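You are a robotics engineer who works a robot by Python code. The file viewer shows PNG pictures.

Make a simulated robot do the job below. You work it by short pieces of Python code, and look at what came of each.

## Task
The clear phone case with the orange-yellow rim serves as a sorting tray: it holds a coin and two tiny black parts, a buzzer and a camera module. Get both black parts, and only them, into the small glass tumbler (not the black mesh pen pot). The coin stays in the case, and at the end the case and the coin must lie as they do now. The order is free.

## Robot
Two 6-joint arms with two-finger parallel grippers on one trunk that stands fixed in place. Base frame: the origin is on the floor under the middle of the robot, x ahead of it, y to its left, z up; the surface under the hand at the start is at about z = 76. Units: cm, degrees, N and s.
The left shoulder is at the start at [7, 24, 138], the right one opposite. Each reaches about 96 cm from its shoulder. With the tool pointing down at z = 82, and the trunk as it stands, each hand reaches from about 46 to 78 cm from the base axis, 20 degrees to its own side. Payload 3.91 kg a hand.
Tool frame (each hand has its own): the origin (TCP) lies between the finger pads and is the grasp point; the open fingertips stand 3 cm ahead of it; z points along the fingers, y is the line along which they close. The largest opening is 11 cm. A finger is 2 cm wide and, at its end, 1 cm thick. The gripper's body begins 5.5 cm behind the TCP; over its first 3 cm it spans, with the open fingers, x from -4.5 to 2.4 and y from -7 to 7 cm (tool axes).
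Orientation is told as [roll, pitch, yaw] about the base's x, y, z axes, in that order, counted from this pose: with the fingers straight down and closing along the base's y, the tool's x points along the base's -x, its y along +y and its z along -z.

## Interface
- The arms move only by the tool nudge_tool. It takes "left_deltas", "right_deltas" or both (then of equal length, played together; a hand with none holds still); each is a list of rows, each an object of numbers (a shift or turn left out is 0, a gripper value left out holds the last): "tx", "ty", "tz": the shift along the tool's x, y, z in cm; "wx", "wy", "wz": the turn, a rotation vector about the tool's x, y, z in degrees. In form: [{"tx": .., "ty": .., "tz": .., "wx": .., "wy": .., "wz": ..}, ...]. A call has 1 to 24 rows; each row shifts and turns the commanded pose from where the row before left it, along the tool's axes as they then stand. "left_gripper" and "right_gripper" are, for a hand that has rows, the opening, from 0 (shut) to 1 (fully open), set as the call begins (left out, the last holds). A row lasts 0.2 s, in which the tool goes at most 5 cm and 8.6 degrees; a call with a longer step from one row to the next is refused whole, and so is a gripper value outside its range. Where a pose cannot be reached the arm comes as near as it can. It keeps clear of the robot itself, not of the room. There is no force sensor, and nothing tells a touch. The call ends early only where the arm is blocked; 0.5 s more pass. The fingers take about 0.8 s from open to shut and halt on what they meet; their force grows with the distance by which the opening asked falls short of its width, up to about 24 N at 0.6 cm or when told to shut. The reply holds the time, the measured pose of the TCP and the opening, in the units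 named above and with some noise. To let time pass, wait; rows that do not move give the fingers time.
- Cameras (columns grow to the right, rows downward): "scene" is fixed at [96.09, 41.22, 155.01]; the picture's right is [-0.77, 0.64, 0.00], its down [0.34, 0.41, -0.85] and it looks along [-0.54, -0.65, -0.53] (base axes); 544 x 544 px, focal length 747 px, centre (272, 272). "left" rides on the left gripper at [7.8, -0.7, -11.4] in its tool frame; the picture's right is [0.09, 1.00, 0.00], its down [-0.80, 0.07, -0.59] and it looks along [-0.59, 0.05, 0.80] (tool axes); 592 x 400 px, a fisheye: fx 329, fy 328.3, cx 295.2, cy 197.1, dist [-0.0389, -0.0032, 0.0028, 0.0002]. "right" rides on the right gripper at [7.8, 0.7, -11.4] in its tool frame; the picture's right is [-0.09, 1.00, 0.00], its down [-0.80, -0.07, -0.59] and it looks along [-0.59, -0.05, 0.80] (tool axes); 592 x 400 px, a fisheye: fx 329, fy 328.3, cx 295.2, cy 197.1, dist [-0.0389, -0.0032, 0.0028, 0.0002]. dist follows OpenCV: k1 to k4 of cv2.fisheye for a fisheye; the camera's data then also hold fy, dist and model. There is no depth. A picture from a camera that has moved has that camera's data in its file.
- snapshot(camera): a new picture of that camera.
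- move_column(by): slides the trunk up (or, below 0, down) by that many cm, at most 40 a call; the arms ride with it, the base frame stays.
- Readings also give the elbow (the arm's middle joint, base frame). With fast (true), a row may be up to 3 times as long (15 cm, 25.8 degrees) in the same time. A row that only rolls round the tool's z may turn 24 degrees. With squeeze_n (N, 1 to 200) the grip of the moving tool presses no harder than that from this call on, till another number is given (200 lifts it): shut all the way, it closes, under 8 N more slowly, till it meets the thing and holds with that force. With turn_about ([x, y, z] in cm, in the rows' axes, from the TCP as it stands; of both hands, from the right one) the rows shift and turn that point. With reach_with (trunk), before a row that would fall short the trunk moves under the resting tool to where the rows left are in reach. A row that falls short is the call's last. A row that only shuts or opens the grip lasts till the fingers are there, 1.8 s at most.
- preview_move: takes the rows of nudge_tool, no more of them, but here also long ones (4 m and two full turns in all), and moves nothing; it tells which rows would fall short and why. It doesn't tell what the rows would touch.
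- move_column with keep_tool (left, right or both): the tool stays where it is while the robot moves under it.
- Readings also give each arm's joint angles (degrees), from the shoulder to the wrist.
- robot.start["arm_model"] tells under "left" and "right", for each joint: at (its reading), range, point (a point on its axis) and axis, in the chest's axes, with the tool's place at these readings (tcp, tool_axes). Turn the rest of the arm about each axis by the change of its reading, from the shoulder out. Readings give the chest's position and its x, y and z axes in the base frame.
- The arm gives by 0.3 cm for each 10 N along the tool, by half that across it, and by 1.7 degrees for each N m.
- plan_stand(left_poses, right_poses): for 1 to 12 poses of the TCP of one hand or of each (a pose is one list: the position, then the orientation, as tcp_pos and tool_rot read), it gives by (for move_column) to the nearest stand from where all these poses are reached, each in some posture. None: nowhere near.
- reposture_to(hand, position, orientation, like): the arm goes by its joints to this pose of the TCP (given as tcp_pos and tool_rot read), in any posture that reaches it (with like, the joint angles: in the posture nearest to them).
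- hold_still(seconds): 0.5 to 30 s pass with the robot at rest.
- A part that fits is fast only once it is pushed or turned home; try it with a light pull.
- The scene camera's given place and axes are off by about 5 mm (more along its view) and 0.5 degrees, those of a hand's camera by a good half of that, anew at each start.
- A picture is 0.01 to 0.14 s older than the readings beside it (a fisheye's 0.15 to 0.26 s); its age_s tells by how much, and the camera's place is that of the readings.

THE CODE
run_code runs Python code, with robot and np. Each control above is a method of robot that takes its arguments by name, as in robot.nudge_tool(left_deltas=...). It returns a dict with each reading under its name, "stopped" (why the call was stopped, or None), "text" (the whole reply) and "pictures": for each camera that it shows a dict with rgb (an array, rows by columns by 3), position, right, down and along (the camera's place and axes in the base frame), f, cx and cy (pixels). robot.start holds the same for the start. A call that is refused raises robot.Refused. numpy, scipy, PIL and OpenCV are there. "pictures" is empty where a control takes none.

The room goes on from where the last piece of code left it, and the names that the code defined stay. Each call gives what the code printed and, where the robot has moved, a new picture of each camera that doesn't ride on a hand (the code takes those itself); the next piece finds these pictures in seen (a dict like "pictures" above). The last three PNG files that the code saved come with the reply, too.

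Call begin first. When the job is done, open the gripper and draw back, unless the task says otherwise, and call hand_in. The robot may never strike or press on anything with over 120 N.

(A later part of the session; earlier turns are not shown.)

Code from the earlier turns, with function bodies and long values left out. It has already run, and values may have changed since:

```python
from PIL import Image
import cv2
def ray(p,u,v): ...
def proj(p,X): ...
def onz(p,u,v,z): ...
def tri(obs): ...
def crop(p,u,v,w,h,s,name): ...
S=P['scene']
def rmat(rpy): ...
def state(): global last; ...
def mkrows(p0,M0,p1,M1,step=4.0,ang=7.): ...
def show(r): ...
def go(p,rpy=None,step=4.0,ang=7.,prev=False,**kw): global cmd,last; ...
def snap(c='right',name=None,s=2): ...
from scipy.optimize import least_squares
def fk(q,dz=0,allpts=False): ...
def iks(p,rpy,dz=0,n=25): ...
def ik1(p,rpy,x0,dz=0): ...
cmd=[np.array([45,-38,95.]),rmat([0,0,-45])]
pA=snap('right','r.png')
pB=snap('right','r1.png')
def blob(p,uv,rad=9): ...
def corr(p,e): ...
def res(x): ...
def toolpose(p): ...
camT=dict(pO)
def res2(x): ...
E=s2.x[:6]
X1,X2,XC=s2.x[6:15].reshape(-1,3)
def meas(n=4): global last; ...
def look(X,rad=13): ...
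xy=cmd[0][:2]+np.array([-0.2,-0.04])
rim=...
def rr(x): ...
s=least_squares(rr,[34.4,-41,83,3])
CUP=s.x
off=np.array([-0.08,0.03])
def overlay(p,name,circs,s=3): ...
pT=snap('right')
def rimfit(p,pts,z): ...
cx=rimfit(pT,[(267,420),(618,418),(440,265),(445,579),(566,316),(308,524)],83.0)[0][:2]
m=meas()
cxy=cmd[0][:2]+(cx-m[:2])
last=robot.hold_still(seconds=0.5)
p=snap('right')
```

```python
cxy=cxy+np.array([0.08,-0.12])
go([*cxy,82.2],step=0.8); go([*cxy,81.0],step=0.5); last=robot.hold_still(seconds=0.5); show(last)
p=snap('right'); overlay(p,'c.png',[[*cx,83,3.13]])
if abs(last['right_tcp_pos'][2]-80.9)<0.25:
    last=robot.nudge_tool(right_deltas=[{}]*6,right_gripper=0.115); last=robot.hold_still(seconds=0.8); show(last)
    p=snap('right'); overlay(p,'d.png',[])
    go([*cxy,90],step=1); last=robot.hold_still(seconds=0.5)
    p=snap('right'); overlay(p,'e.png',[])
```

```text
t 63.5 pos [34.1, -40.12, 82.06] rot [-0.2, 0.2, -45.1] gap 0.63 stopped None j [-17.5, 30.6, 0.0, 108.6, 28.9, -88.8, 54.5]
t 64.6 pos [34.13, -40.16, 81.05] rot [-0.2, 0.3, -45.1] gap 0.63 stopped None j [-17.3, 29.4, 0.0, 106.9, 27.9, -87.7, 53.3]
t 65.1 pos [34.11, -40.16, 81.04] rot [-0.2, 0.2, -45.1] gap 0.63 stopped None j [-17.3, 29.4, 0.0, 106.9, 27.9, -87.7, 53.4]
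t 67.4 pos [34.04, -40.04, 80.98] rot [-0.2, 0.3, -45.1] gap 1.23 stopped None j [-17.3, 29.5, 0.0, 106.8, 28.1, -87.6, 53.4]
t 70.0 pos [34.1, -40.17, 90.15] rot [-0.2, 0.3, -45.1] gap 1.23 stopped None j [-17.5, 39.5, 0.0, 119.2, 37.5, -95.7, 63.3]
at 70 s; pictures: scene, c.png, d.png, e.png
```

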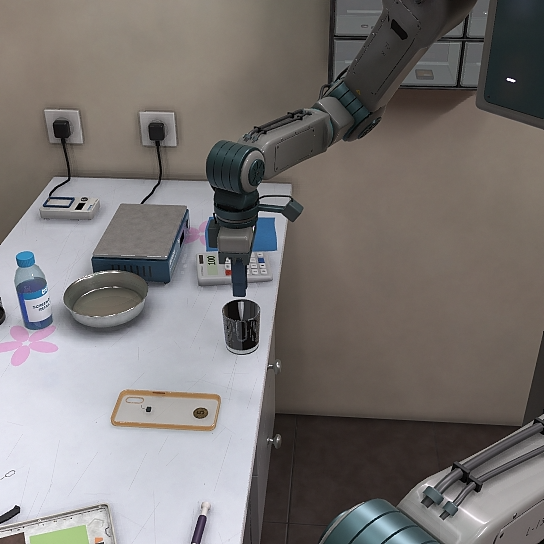

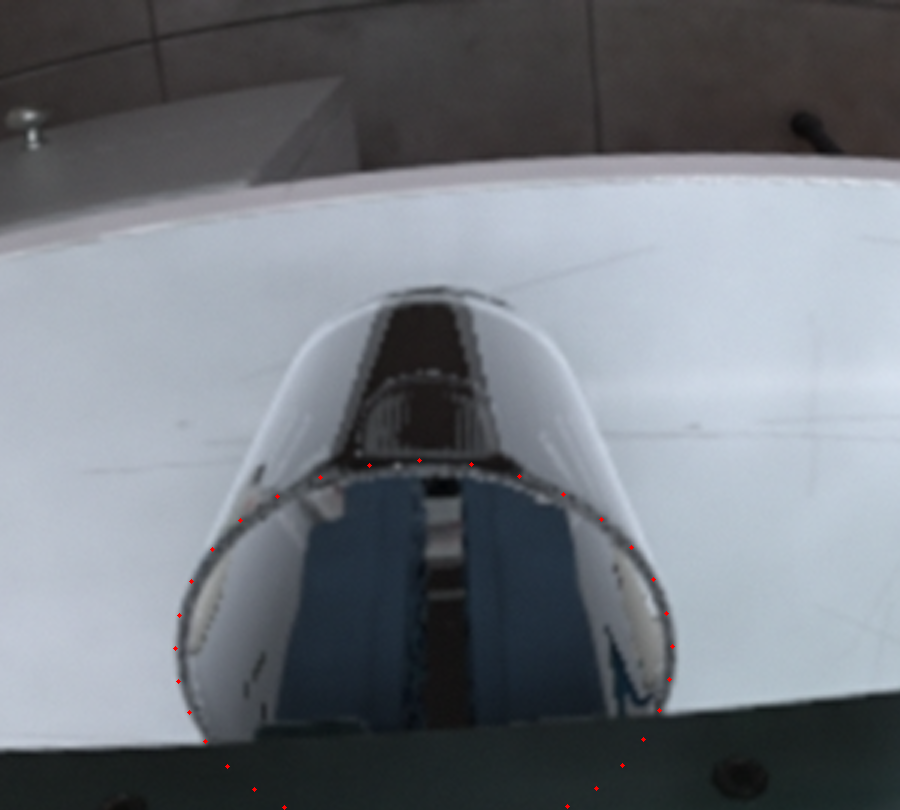

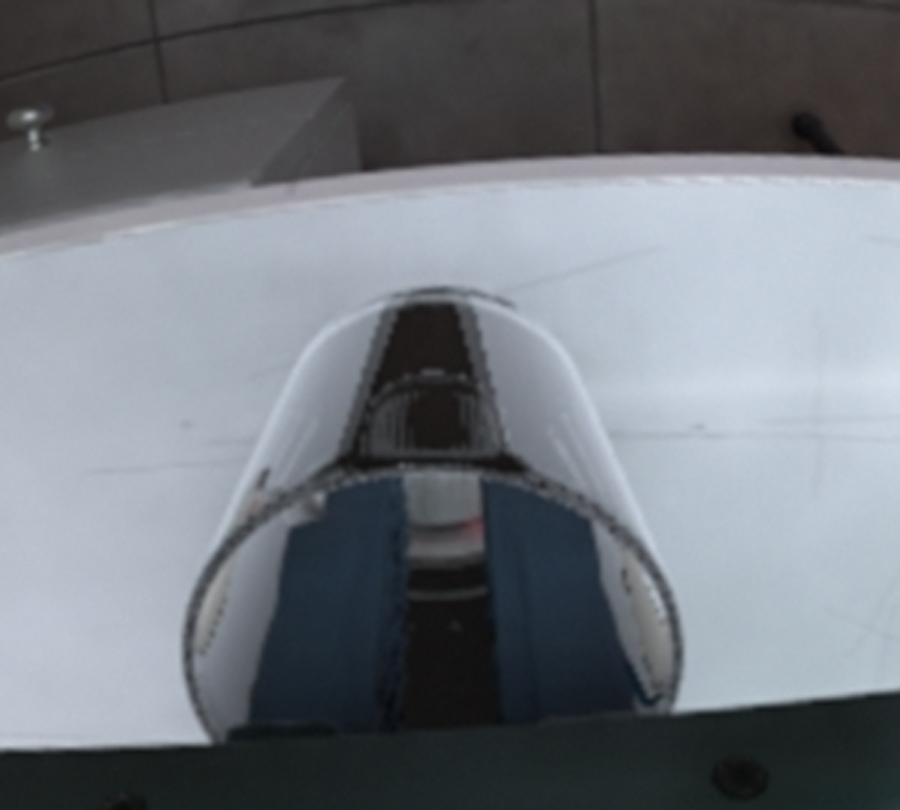

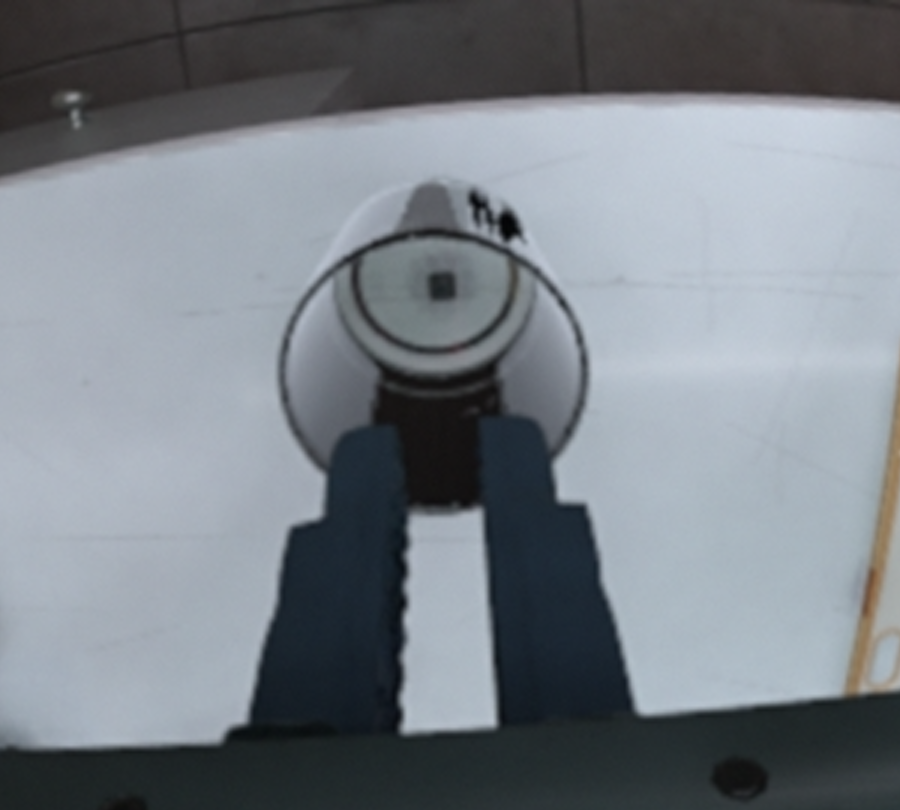

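```python
xy1=np.array([54.72,-36.28])
go([*xy1,90],step=3,right_gripper=0.22,squeeze_n=7)
go([*xy1,82],step=2); go([*xy1,80.0],step=0.7); m=meas()
def rel(p,b,m): # part centre in the tool frame, centre 0.2 over the floor
    return onz(corr(camT,E),*b,3-0.2+(m[2]-79.19))
p,b=look(X1,13); print(m,b,rel(p,b,m)); crop(p,296,170,160,160,6,'c.png')
```

```text
t 72.9 pos [54.78, -36.23, 89.93] rot [-0.2, 0.0, -45.1] gap 2.42 stopped None j [15.5, 16.5, 0.0, 91.1, 16.4, -106.4, 45.4]
t 74.4 pos [54.82, -36.13, 82.01] rot [-0.2, 0.0, -45.1] gap 2.42 stopped None j [13.8, 14.3, 0.0, 80.8, 13.8, -94.8, 42.8]
t 75.3 pos [54.93, -36.23, 79.97] rot [-0.2, 0.1, -45.1] gap 2.42 stopped None j [13.9, 13.8, 0.0, 77.6, 13.3, -91.7, 42.2]
[ 54.92 -36.23  79.97] [295.06 159.18] [-0.31 -0.14  3.58]
c.png origin 216 90 scale 6
at 77 s; pictures: scene, c.png
```

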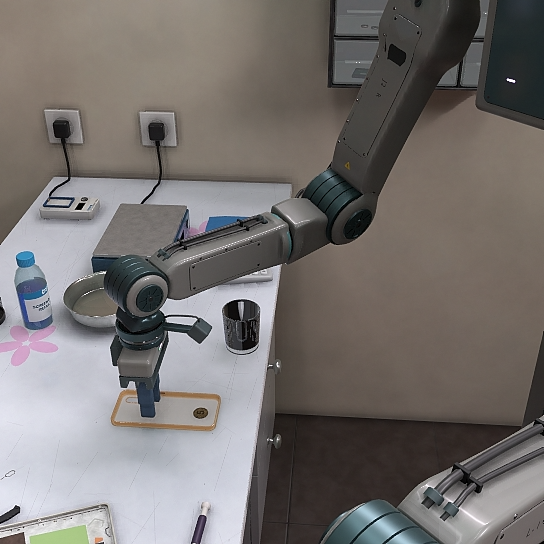

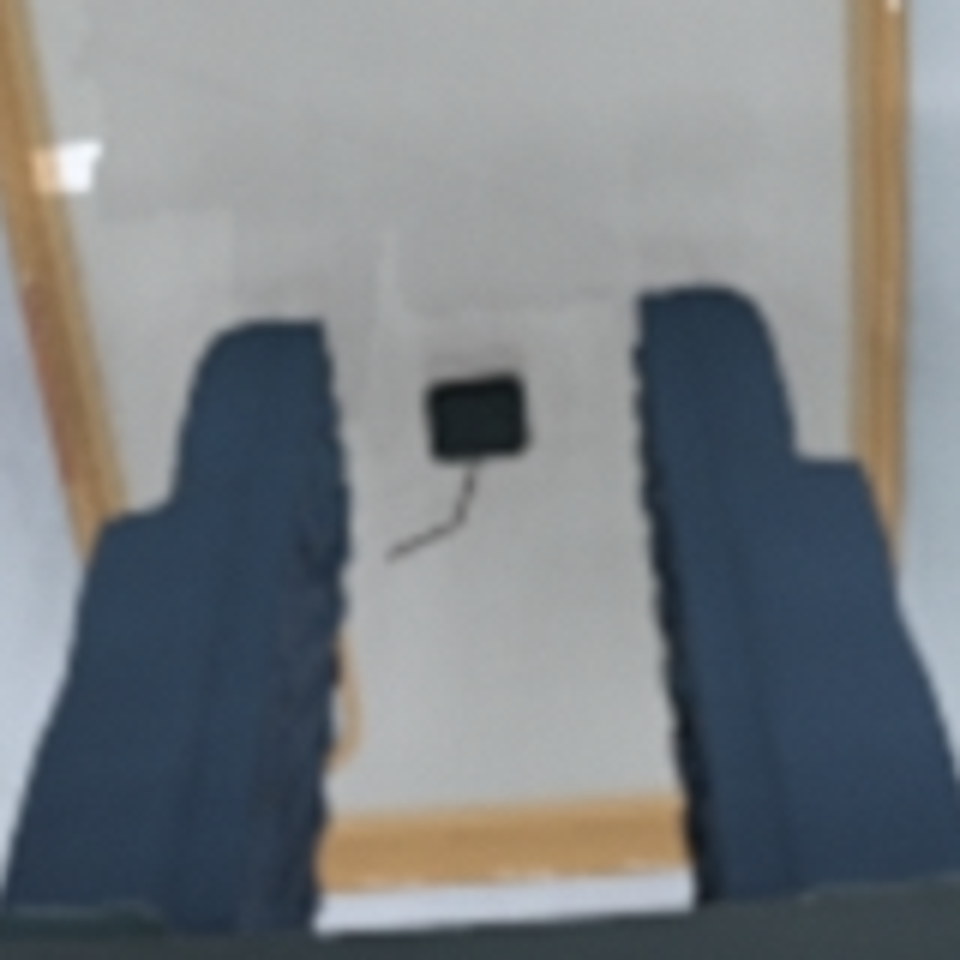

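```python
d=cmd[1]@np.array([-0.2,-0.12,0]); xy1=xy1+d[:2]
go([*xy1,79.6],step=0.4); go([*xy1,79.3],step=0.3); m=meas()
p,b=look(X1,13); print(m,b,rel(p,b,m))
if m[2]>79.34:
    go([*xy1,79.3-(m[2]-79.27)],step=0.3); m=meas(); p,b=look(X1,13); print(m,b,rel(p,b,m))
crop(p,296,170,160,160,6,'c.png')
```

```text
t 77.5 pos [54.81, -36.59, 79.41] rot [-0.2, 0.0, -45.1] gap 2.42 stopped None j [14.0, 14.1, 0.0, 76.6, 13.5, -90.8, 41.9]
t 78.1 pos [54.83, -36.41, 79.07] rot [-0.2, 0.1, -45.1] gap 2.42 stopped None j [14.1, 13.9, 0.0, 76.0, 13.4, -90.3, 41.8]
[ 54.84 -36.4   79.08] [297.73 161.79] [0.03 0.02 2.69]
c.png origin 216 90 scale 6
at 79 s; pictures: scene, c.png
```

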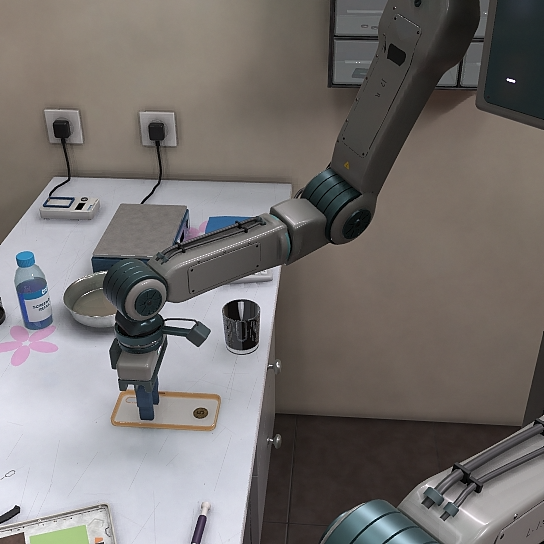

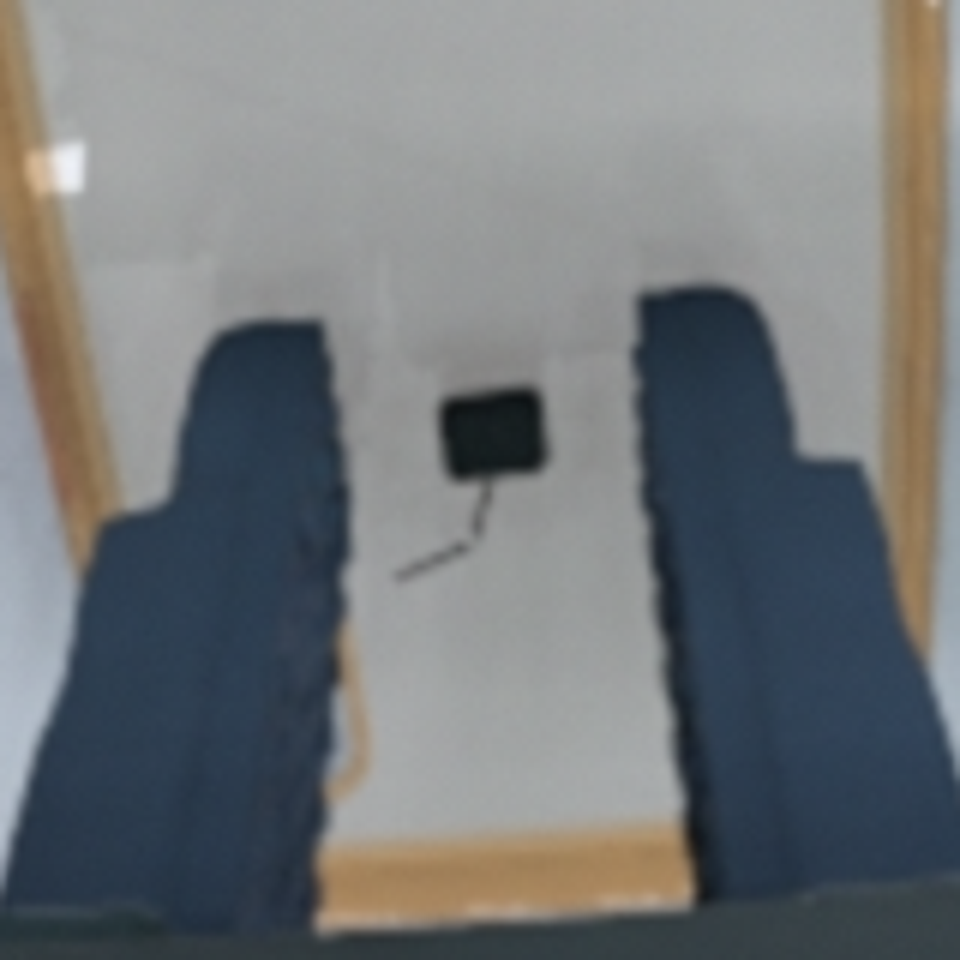

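```python
for z in [79.17,79.04,79.3]:
    go([*xy1,z],step=0.3); m=meas(3); p,b=look(X1,13); print('   ',z,m,b)
```

```text
t 79.8 pos [54.84, -36.41, 79.04] rot [-0.2, 0.0, -45.1] gap 2.41 stopped None j [14.1, 13.9, 0.0, 75.9, 13.3, -90.2, 41.8]
    79.17 [ 54.84 -36.41  79.04] [297.75 162.16]
t 81.0 pos [54.84, -36.41, 79.04] rot [-0.2, 0.0, -45.1] gap 2.41 stopped None j [14.1, 13.9, 0.0, 75.9, 13.3, -90.2, 41.8]
    79.04 [ 54.83 -36.41  79.04] [297.63 162.13]
t 82.7 pos [55.04, -36.53, 79.16] rot [-0.2, 0.0, -45.1] gap 2.42 stopped None j [14.2, 13.9, 0.0, 75.9, 13.4, -90.3, 41.8]
    79.3 [ 55.02 -36.52  79.17] [296.83 160.28]
at 84 s; pictures: scene
```

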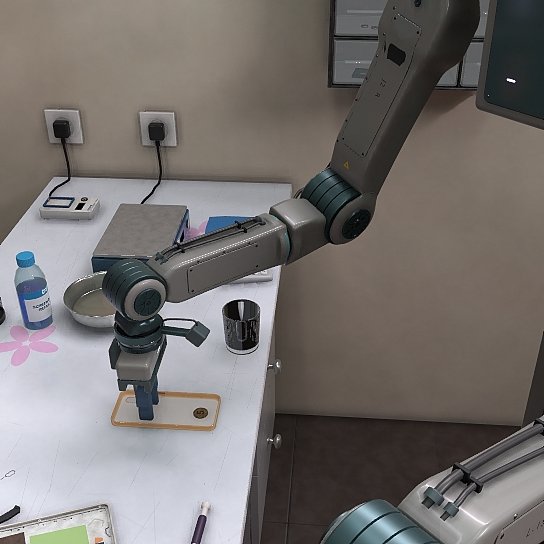

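```python
last=robot.nudge_tool(right_deltas=[{}]*10,right_gripper=0.0,squeeze_n=7); show(last)
last=robot.hold_still(seconds=0.8); show(last)
p=snap('right'); crop(p,296,170,160,160,6,'c.png')
go([*xy1,81.5],step=0.5); last=robot.hold_still(seconds=0.5)
p=snap('right'); crop(p,296,170,160,160,6,'d.png')
```

```text
t 86.9 pos [55.0, -36.5, 79.18] rot [-0.3, 0.2, -45.1] gap 0.84 stopped None j [14.3, 14.0, 0.0, 75.8, 13.5, -90.5, 41.7]
t 87.7 pos [55.01, -36.51, 79.19] rot [-0.3, 0.2, -45.1] gap 0.84 stopped None j [14.3, 14.0, 0.0, 75.8, 13.5, -90.5, 41.7]
c.png origin 216 90 scale 6
t 89.1 pos [54.9, -36.59, 81.36] rot [-0.3, 0.2, -45.1] gap 0.84 stopped None j [14.2, 14.5, 0.0, 79.3, 14.1, -93.9, 42.4]
d.png origin 216 90 scale 6
at 90 s; pictures: scene, c.png, d.png
```

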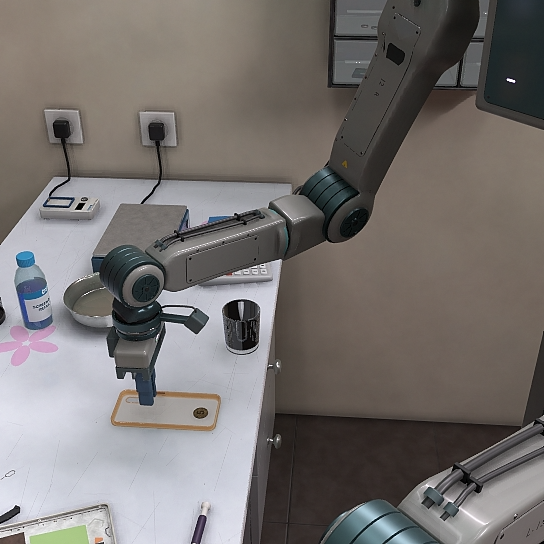

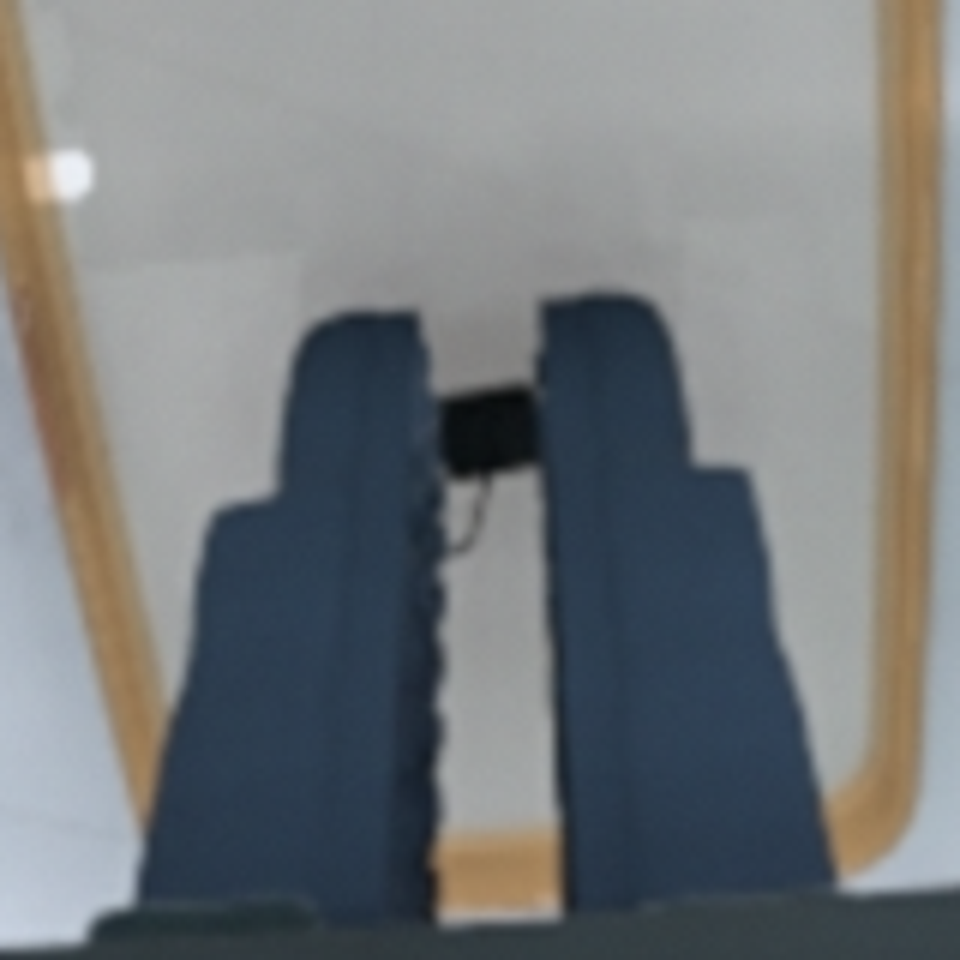

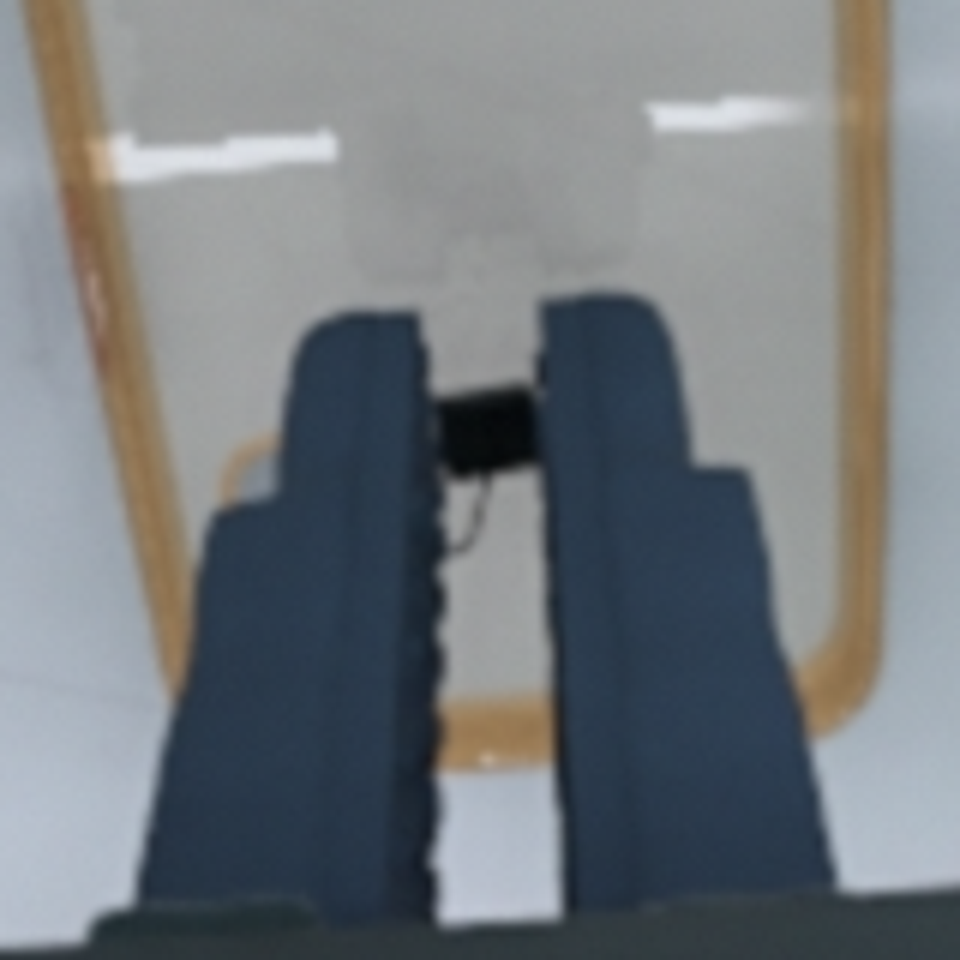

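```python
go([*xy1,90],step=2)
go([*cxy,90],step=2.5); last=robot.hold_still(seconds=0.6)
p90=snap('right')
go([*cxy,87.5],step=1.5); last=robot.hold_still(seconds=0.6); show(last)
pT=snap('right'); overlay(pT,'c.png',[[*cx,83,3.13]])
b1=blob(p90,(297,95),9); b2=blob(pT,(298,105),9); print(b1,b2)
for z in [76.6,77.0,77.3]: print(onz(corr(p90,E),*b1,z),onz(corr(pT,E),*b2,z))
```

```text
t 91.2 pos [54.9, -36.51, 89.94] rot [-0.3, 0.2, -45.1] gap 0.84 stopped None j [15.6, 17.1, 0.0, 90.6, 17.1, -106.2, 45.3]
t 93.5 pos [34.23, -40.21, 89.95] rot [-0.2, 0.1, -45.1] gap 0.84 stopped None j [-17.5, 39.4, 0.0, 118.8, 37.3, -95.3, 63.0]
t 94.9 pos [34.18, -40.32, 87.33] rot [-0.3, 0.2, -45.1] gap 0.84 stopped None j [-17.6, 36.3, 0.0, 115.6, 34.4, -93.5, 60.0]
t 95.5 pos [34.19, -40.31, 87.34] rot [-0.3, 0.2, -45.1] gap 0.84 stopped None j [-17.6, 36.2, 0.0, 115.6, 34.4, -93.5, 60.0]
[296.36  94.02] [296.9  105.74]
[ 34.34 -40.13  76.6 ] [ 34.27 -40.26  76.6 ]
[ 34.26 -40.03  77.  ] [ 34.18 -40.15  77.  ]
[ 34.19 -39.96  77.3 ] [ 34.1  -40.07  77.3 ]
at 95 s; pictures: scene, c.png
```

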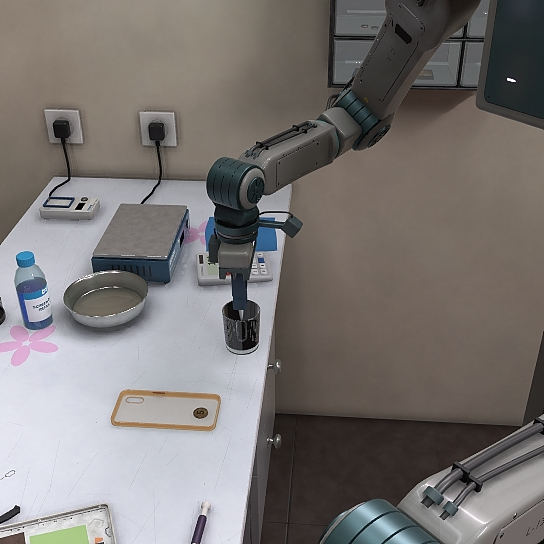

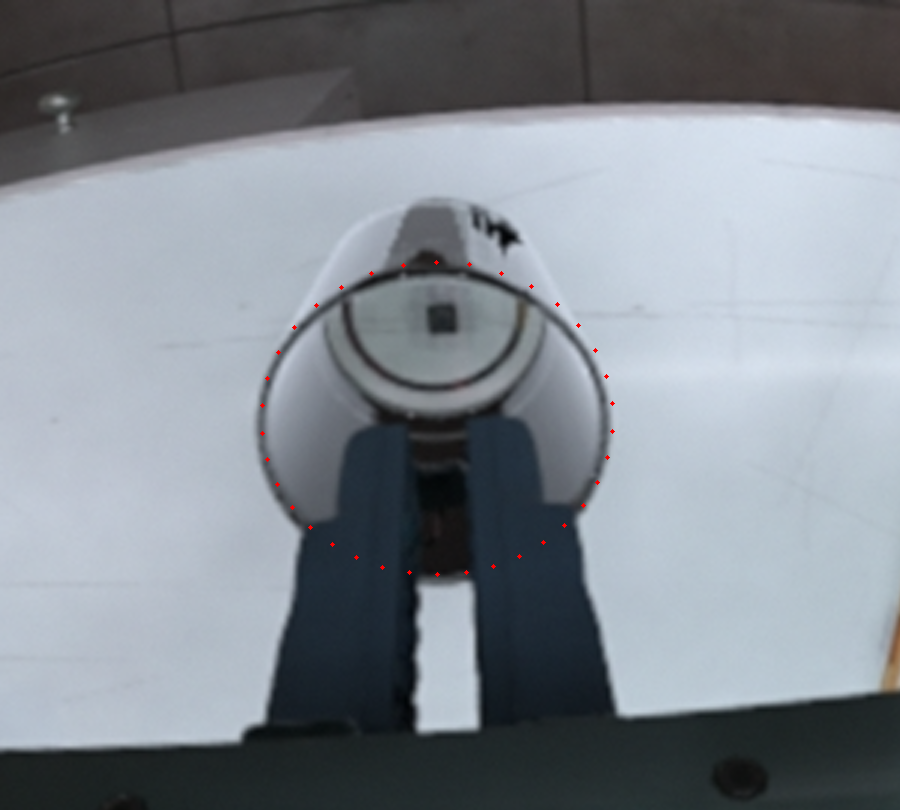

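```python
cx2=rimfit(pT,[(259,425),(609,420),(435,269),(440,578),(557,313),(302,526)],83.0); print(cx2); cx2=cx2[0][:2]
m=meas(); tgt=cx2+(cmd[1]@np.array([-0.42,0,0]))[:2]
cxy2=cmd[0][:2]+(tgt-m[:2]); print(tgt,cxy2)
go([*cxy2,84.5],step=0.8); m=meas(3); cxy2=cxy2+0.7*(tgt-m[:2])
go([*cxy2,82.2],step=0.6); go([*cxy2,81.0],step=0.4); last=robot.hold_still(seconds=0.5); show(last)
p=snap('right'); overlay(p,'c.png',[[*cx2,83,3.13]])
if abs(last['right_tcp_pos'][2]-80.95)<0.3:
    last=robot.nudge_tool(right_deltas=[{}]*6,right_gripper=0.12); last=robot.hold_still(seconds=0.8); show(last)
    p=snap('right'); overlay(p,'d.png',[])
    go([*cxy2,90],step=1); last=robot.hold_still(seconds=0.5)
    p=snap('right'); overlay(p,'e.png',[[*cx2,83,3.13]])
```

```text
(array([ 34.05, -40.29,   3.12]), array([ 0.  ,  0.01, -0.01, -0.01,  0.01,  0.01]))
[ 34.35 -40.59] [ 34.24 -40.4 ]
t 97.9 pos [34.46, -40.43, 84.38] rot [-0.2, 0.2, -45.1] gap 0.84 stopped None j [-17.4, 33.3, 0.0, 111.4, 31.6, -90.8, 56.7]
t 100.2 pos [34.25, -40.54, 82.32] rot [-0.3, 0.2, -45.1] gap 0.84 stopped None j [-17.2, 31.2, 0.0, 108.1, 29.7, -88.5, 54.4]
t 101.3 pos [34.39, -40.6, 81.06] rot [-0.3, 0.2, -45.1] gap 0.84 stopped None j [-17.0, 30.1, 0.0, 106.2, 28.7, -87.3, 53.2]
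t 101.8 pos [34.4, -40.6, 81.06] rot [-0.3, 0.2, -45.1] gap 0.84 stopped None j [-17.0, 30.1, 0.0, 106.2, 28.6, -87.3, 53.2]
t 104.1 pos [34.41, -40.6, 81.03] rot [-0.3, 0.3, -45.1] gap 1.33 stopped None j [-16.9, 30.0, 0.0, 106.1, 28.7, -87.3, 53.1]
t 106.5 pos [34.35, -40.5, 89.95] rot [-0.1, 0.1, -45.2] gap 1.33 stopped None j [-17.5, 40.0, 0.0, 118.7, 38.0, -95.1, 63.2]
at 107 s; pictures: scene, c.png, d.png, e.png
```

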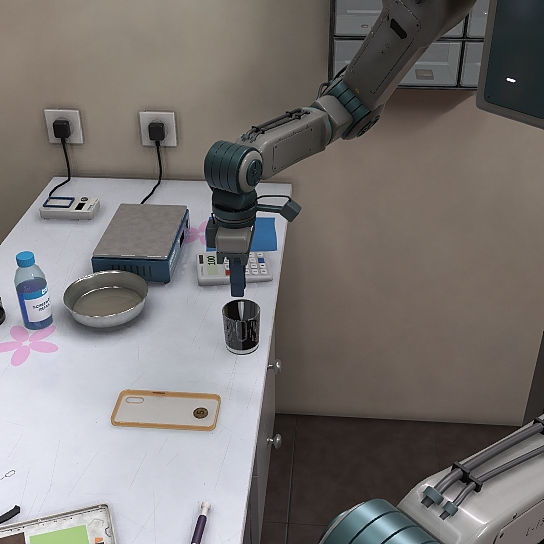

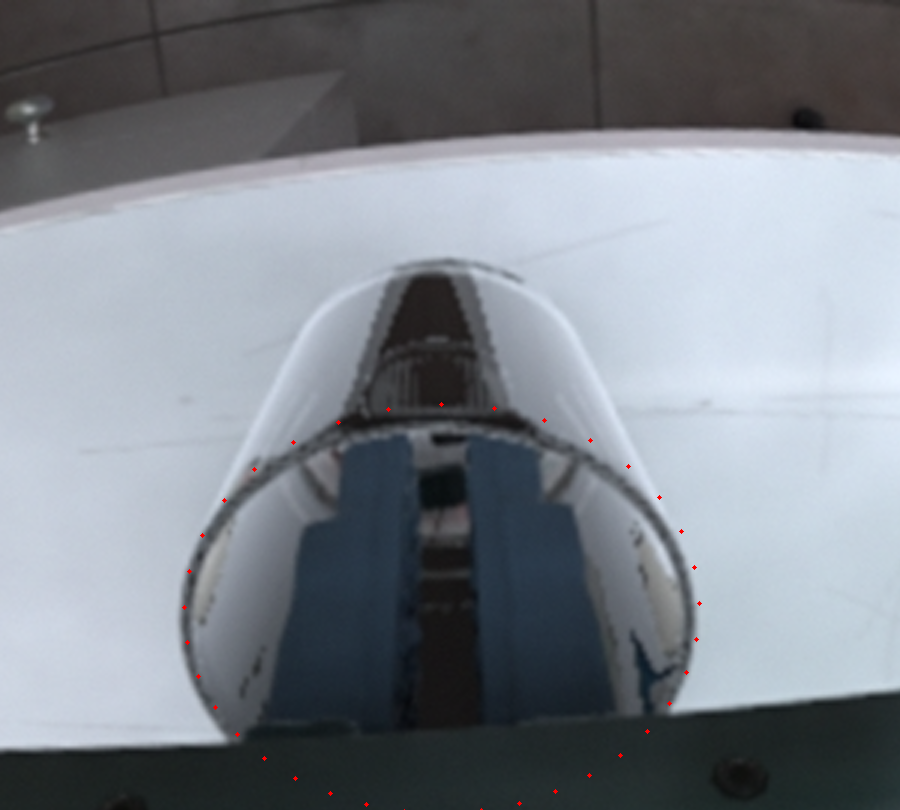

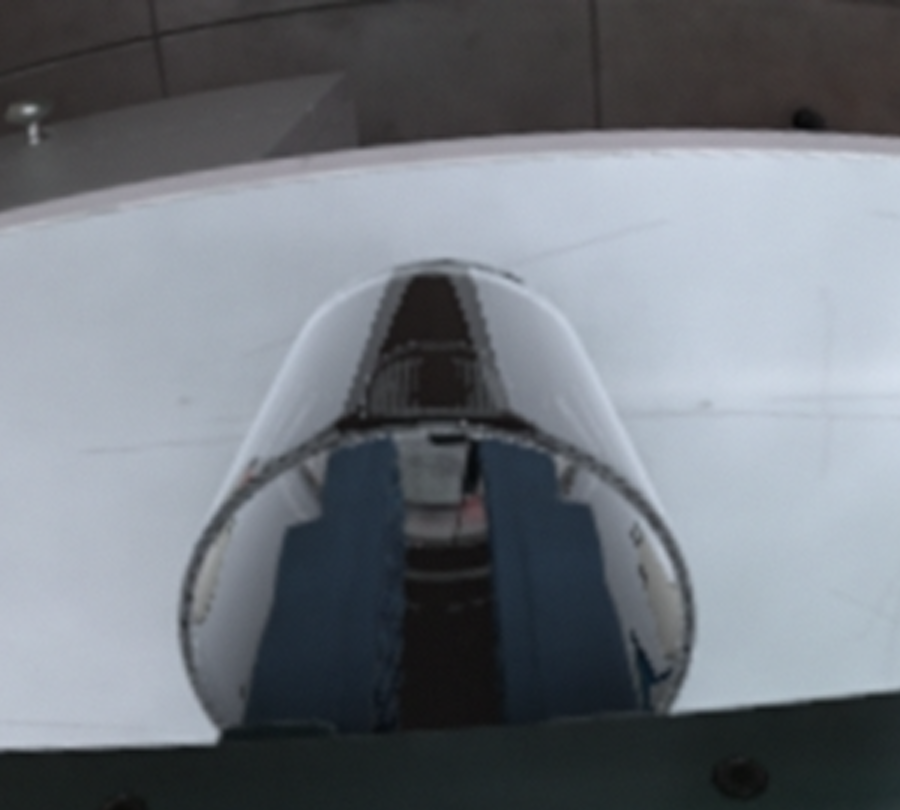

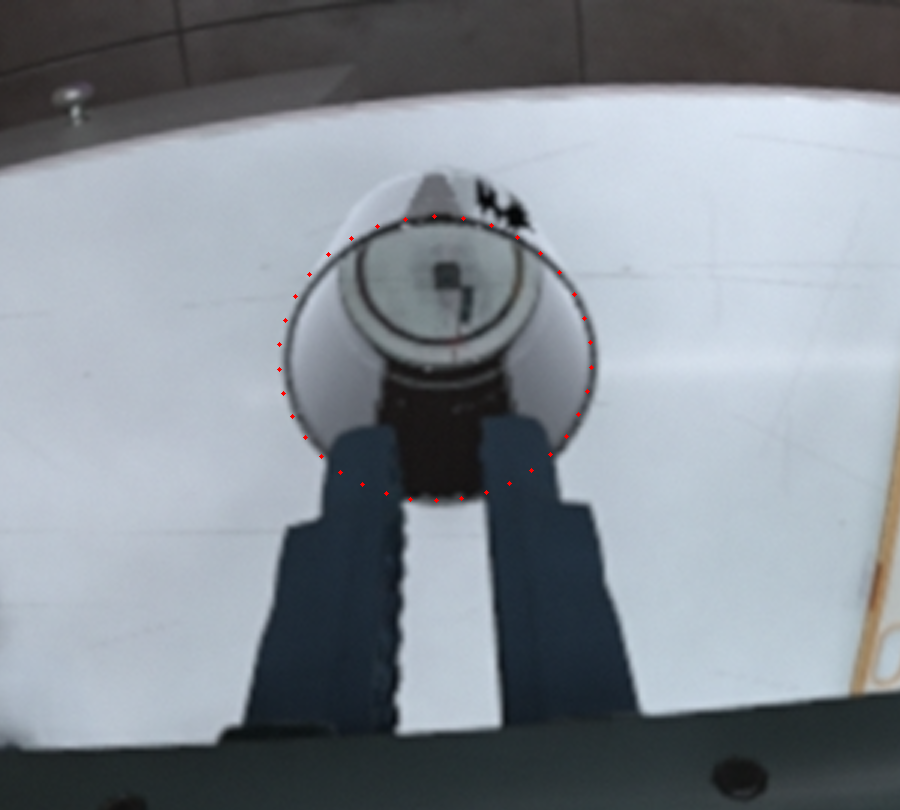

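```python
go([35,-42,95],[0,0,-45],step=2); last=robot.nudge_tool(right_deltas=[{}]*5,right_gripper=1.0); last=robot.hold_still(seconds=2)
p=snap('right'); crop(p,304,72,120,120,7,'c.png')
go([39,-46,101],prev=True); go([39,-46,101],step=2); last=robot.hold_still(seconds=1.5)
S2=snap('scene')
a=S['rgb'][280:450,95:285]; b=S2['rgb'][280:450,95:285]
d=np.clip(np.abs(a.astype(int)-b)*3,0,255).astype(np.uint8)
Image.fromarray(np.hstack([a,b,d])).resize((570*3,170*3),Image.BICUBIC).save('d.png')
print('coin px',blob(S,(200,413),12),blob(S2,(200,413),12))
```

```text
t 108.3 pos [34.98, -42.0, 94.88] rot [-0.2, 0.4, -45.1] gap 1.33 stopped None j [-16.5, 49.8, 0.0, 122.3, 47.4, -95.3, 69.3]
c.png origin 244 12 scale 7
every row is in reach
t 114.9 pos [38.96, -45.97, 101.03] rot [-0.2, 0.3, -45.1] gap 11.01 stopped None j [-10.0, 61.0, 0.0, 119.4, 59.9, -94.9, 70.7]
coin px [200.11 412.7 ] [199.97 412.73]
at 116 s; pictures: scene, c.png, d.png
```

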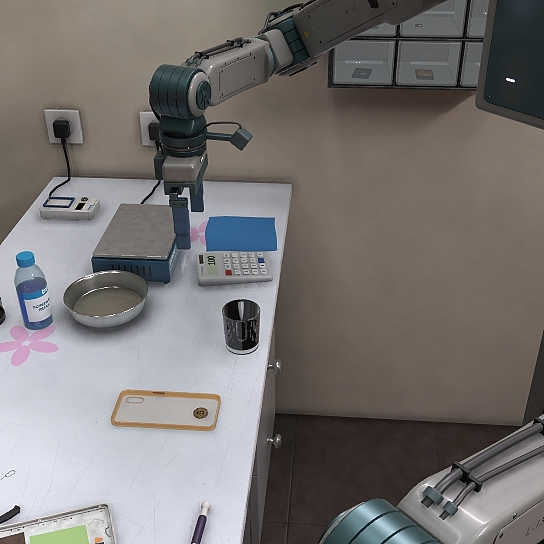

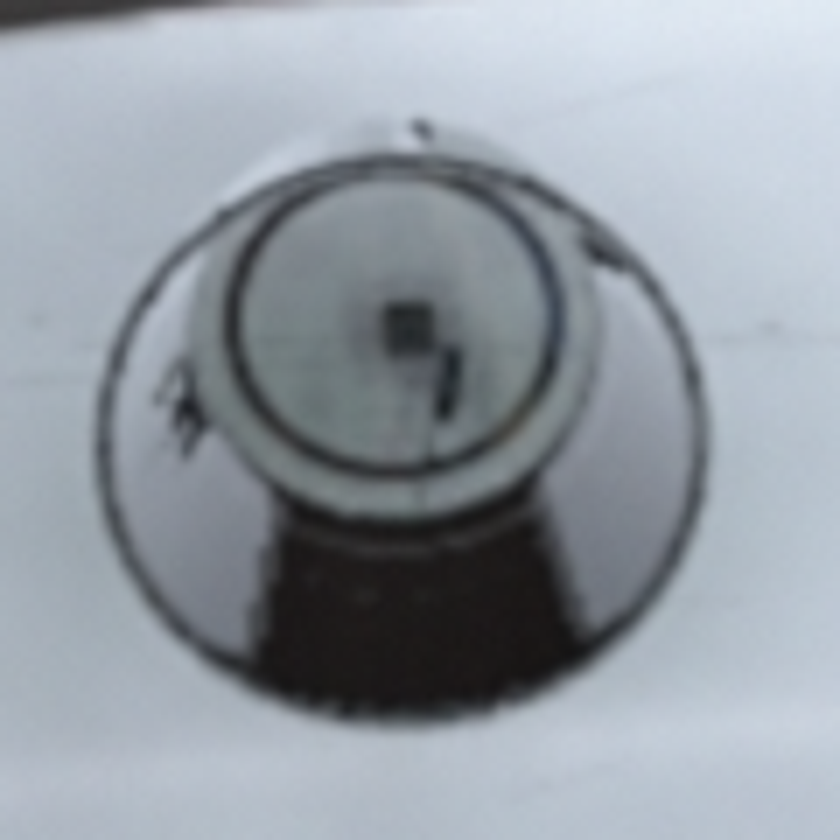

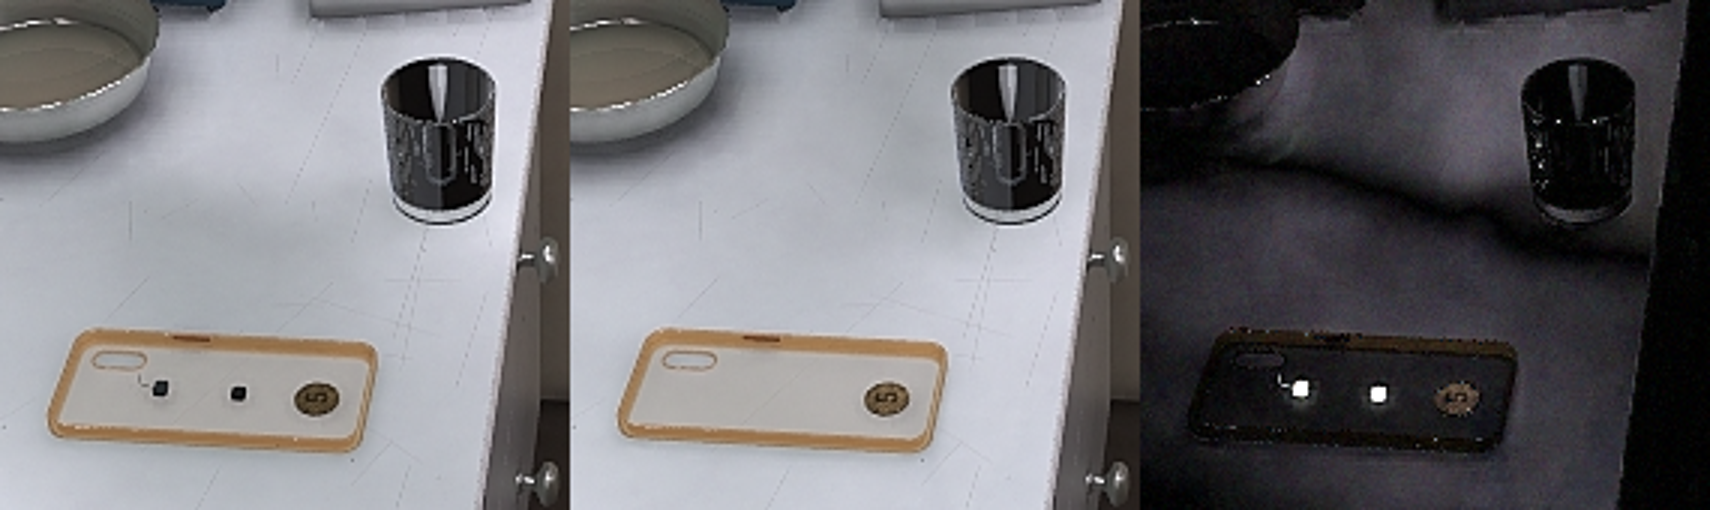

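Request:
hand_in()

```text
Handed in.
```

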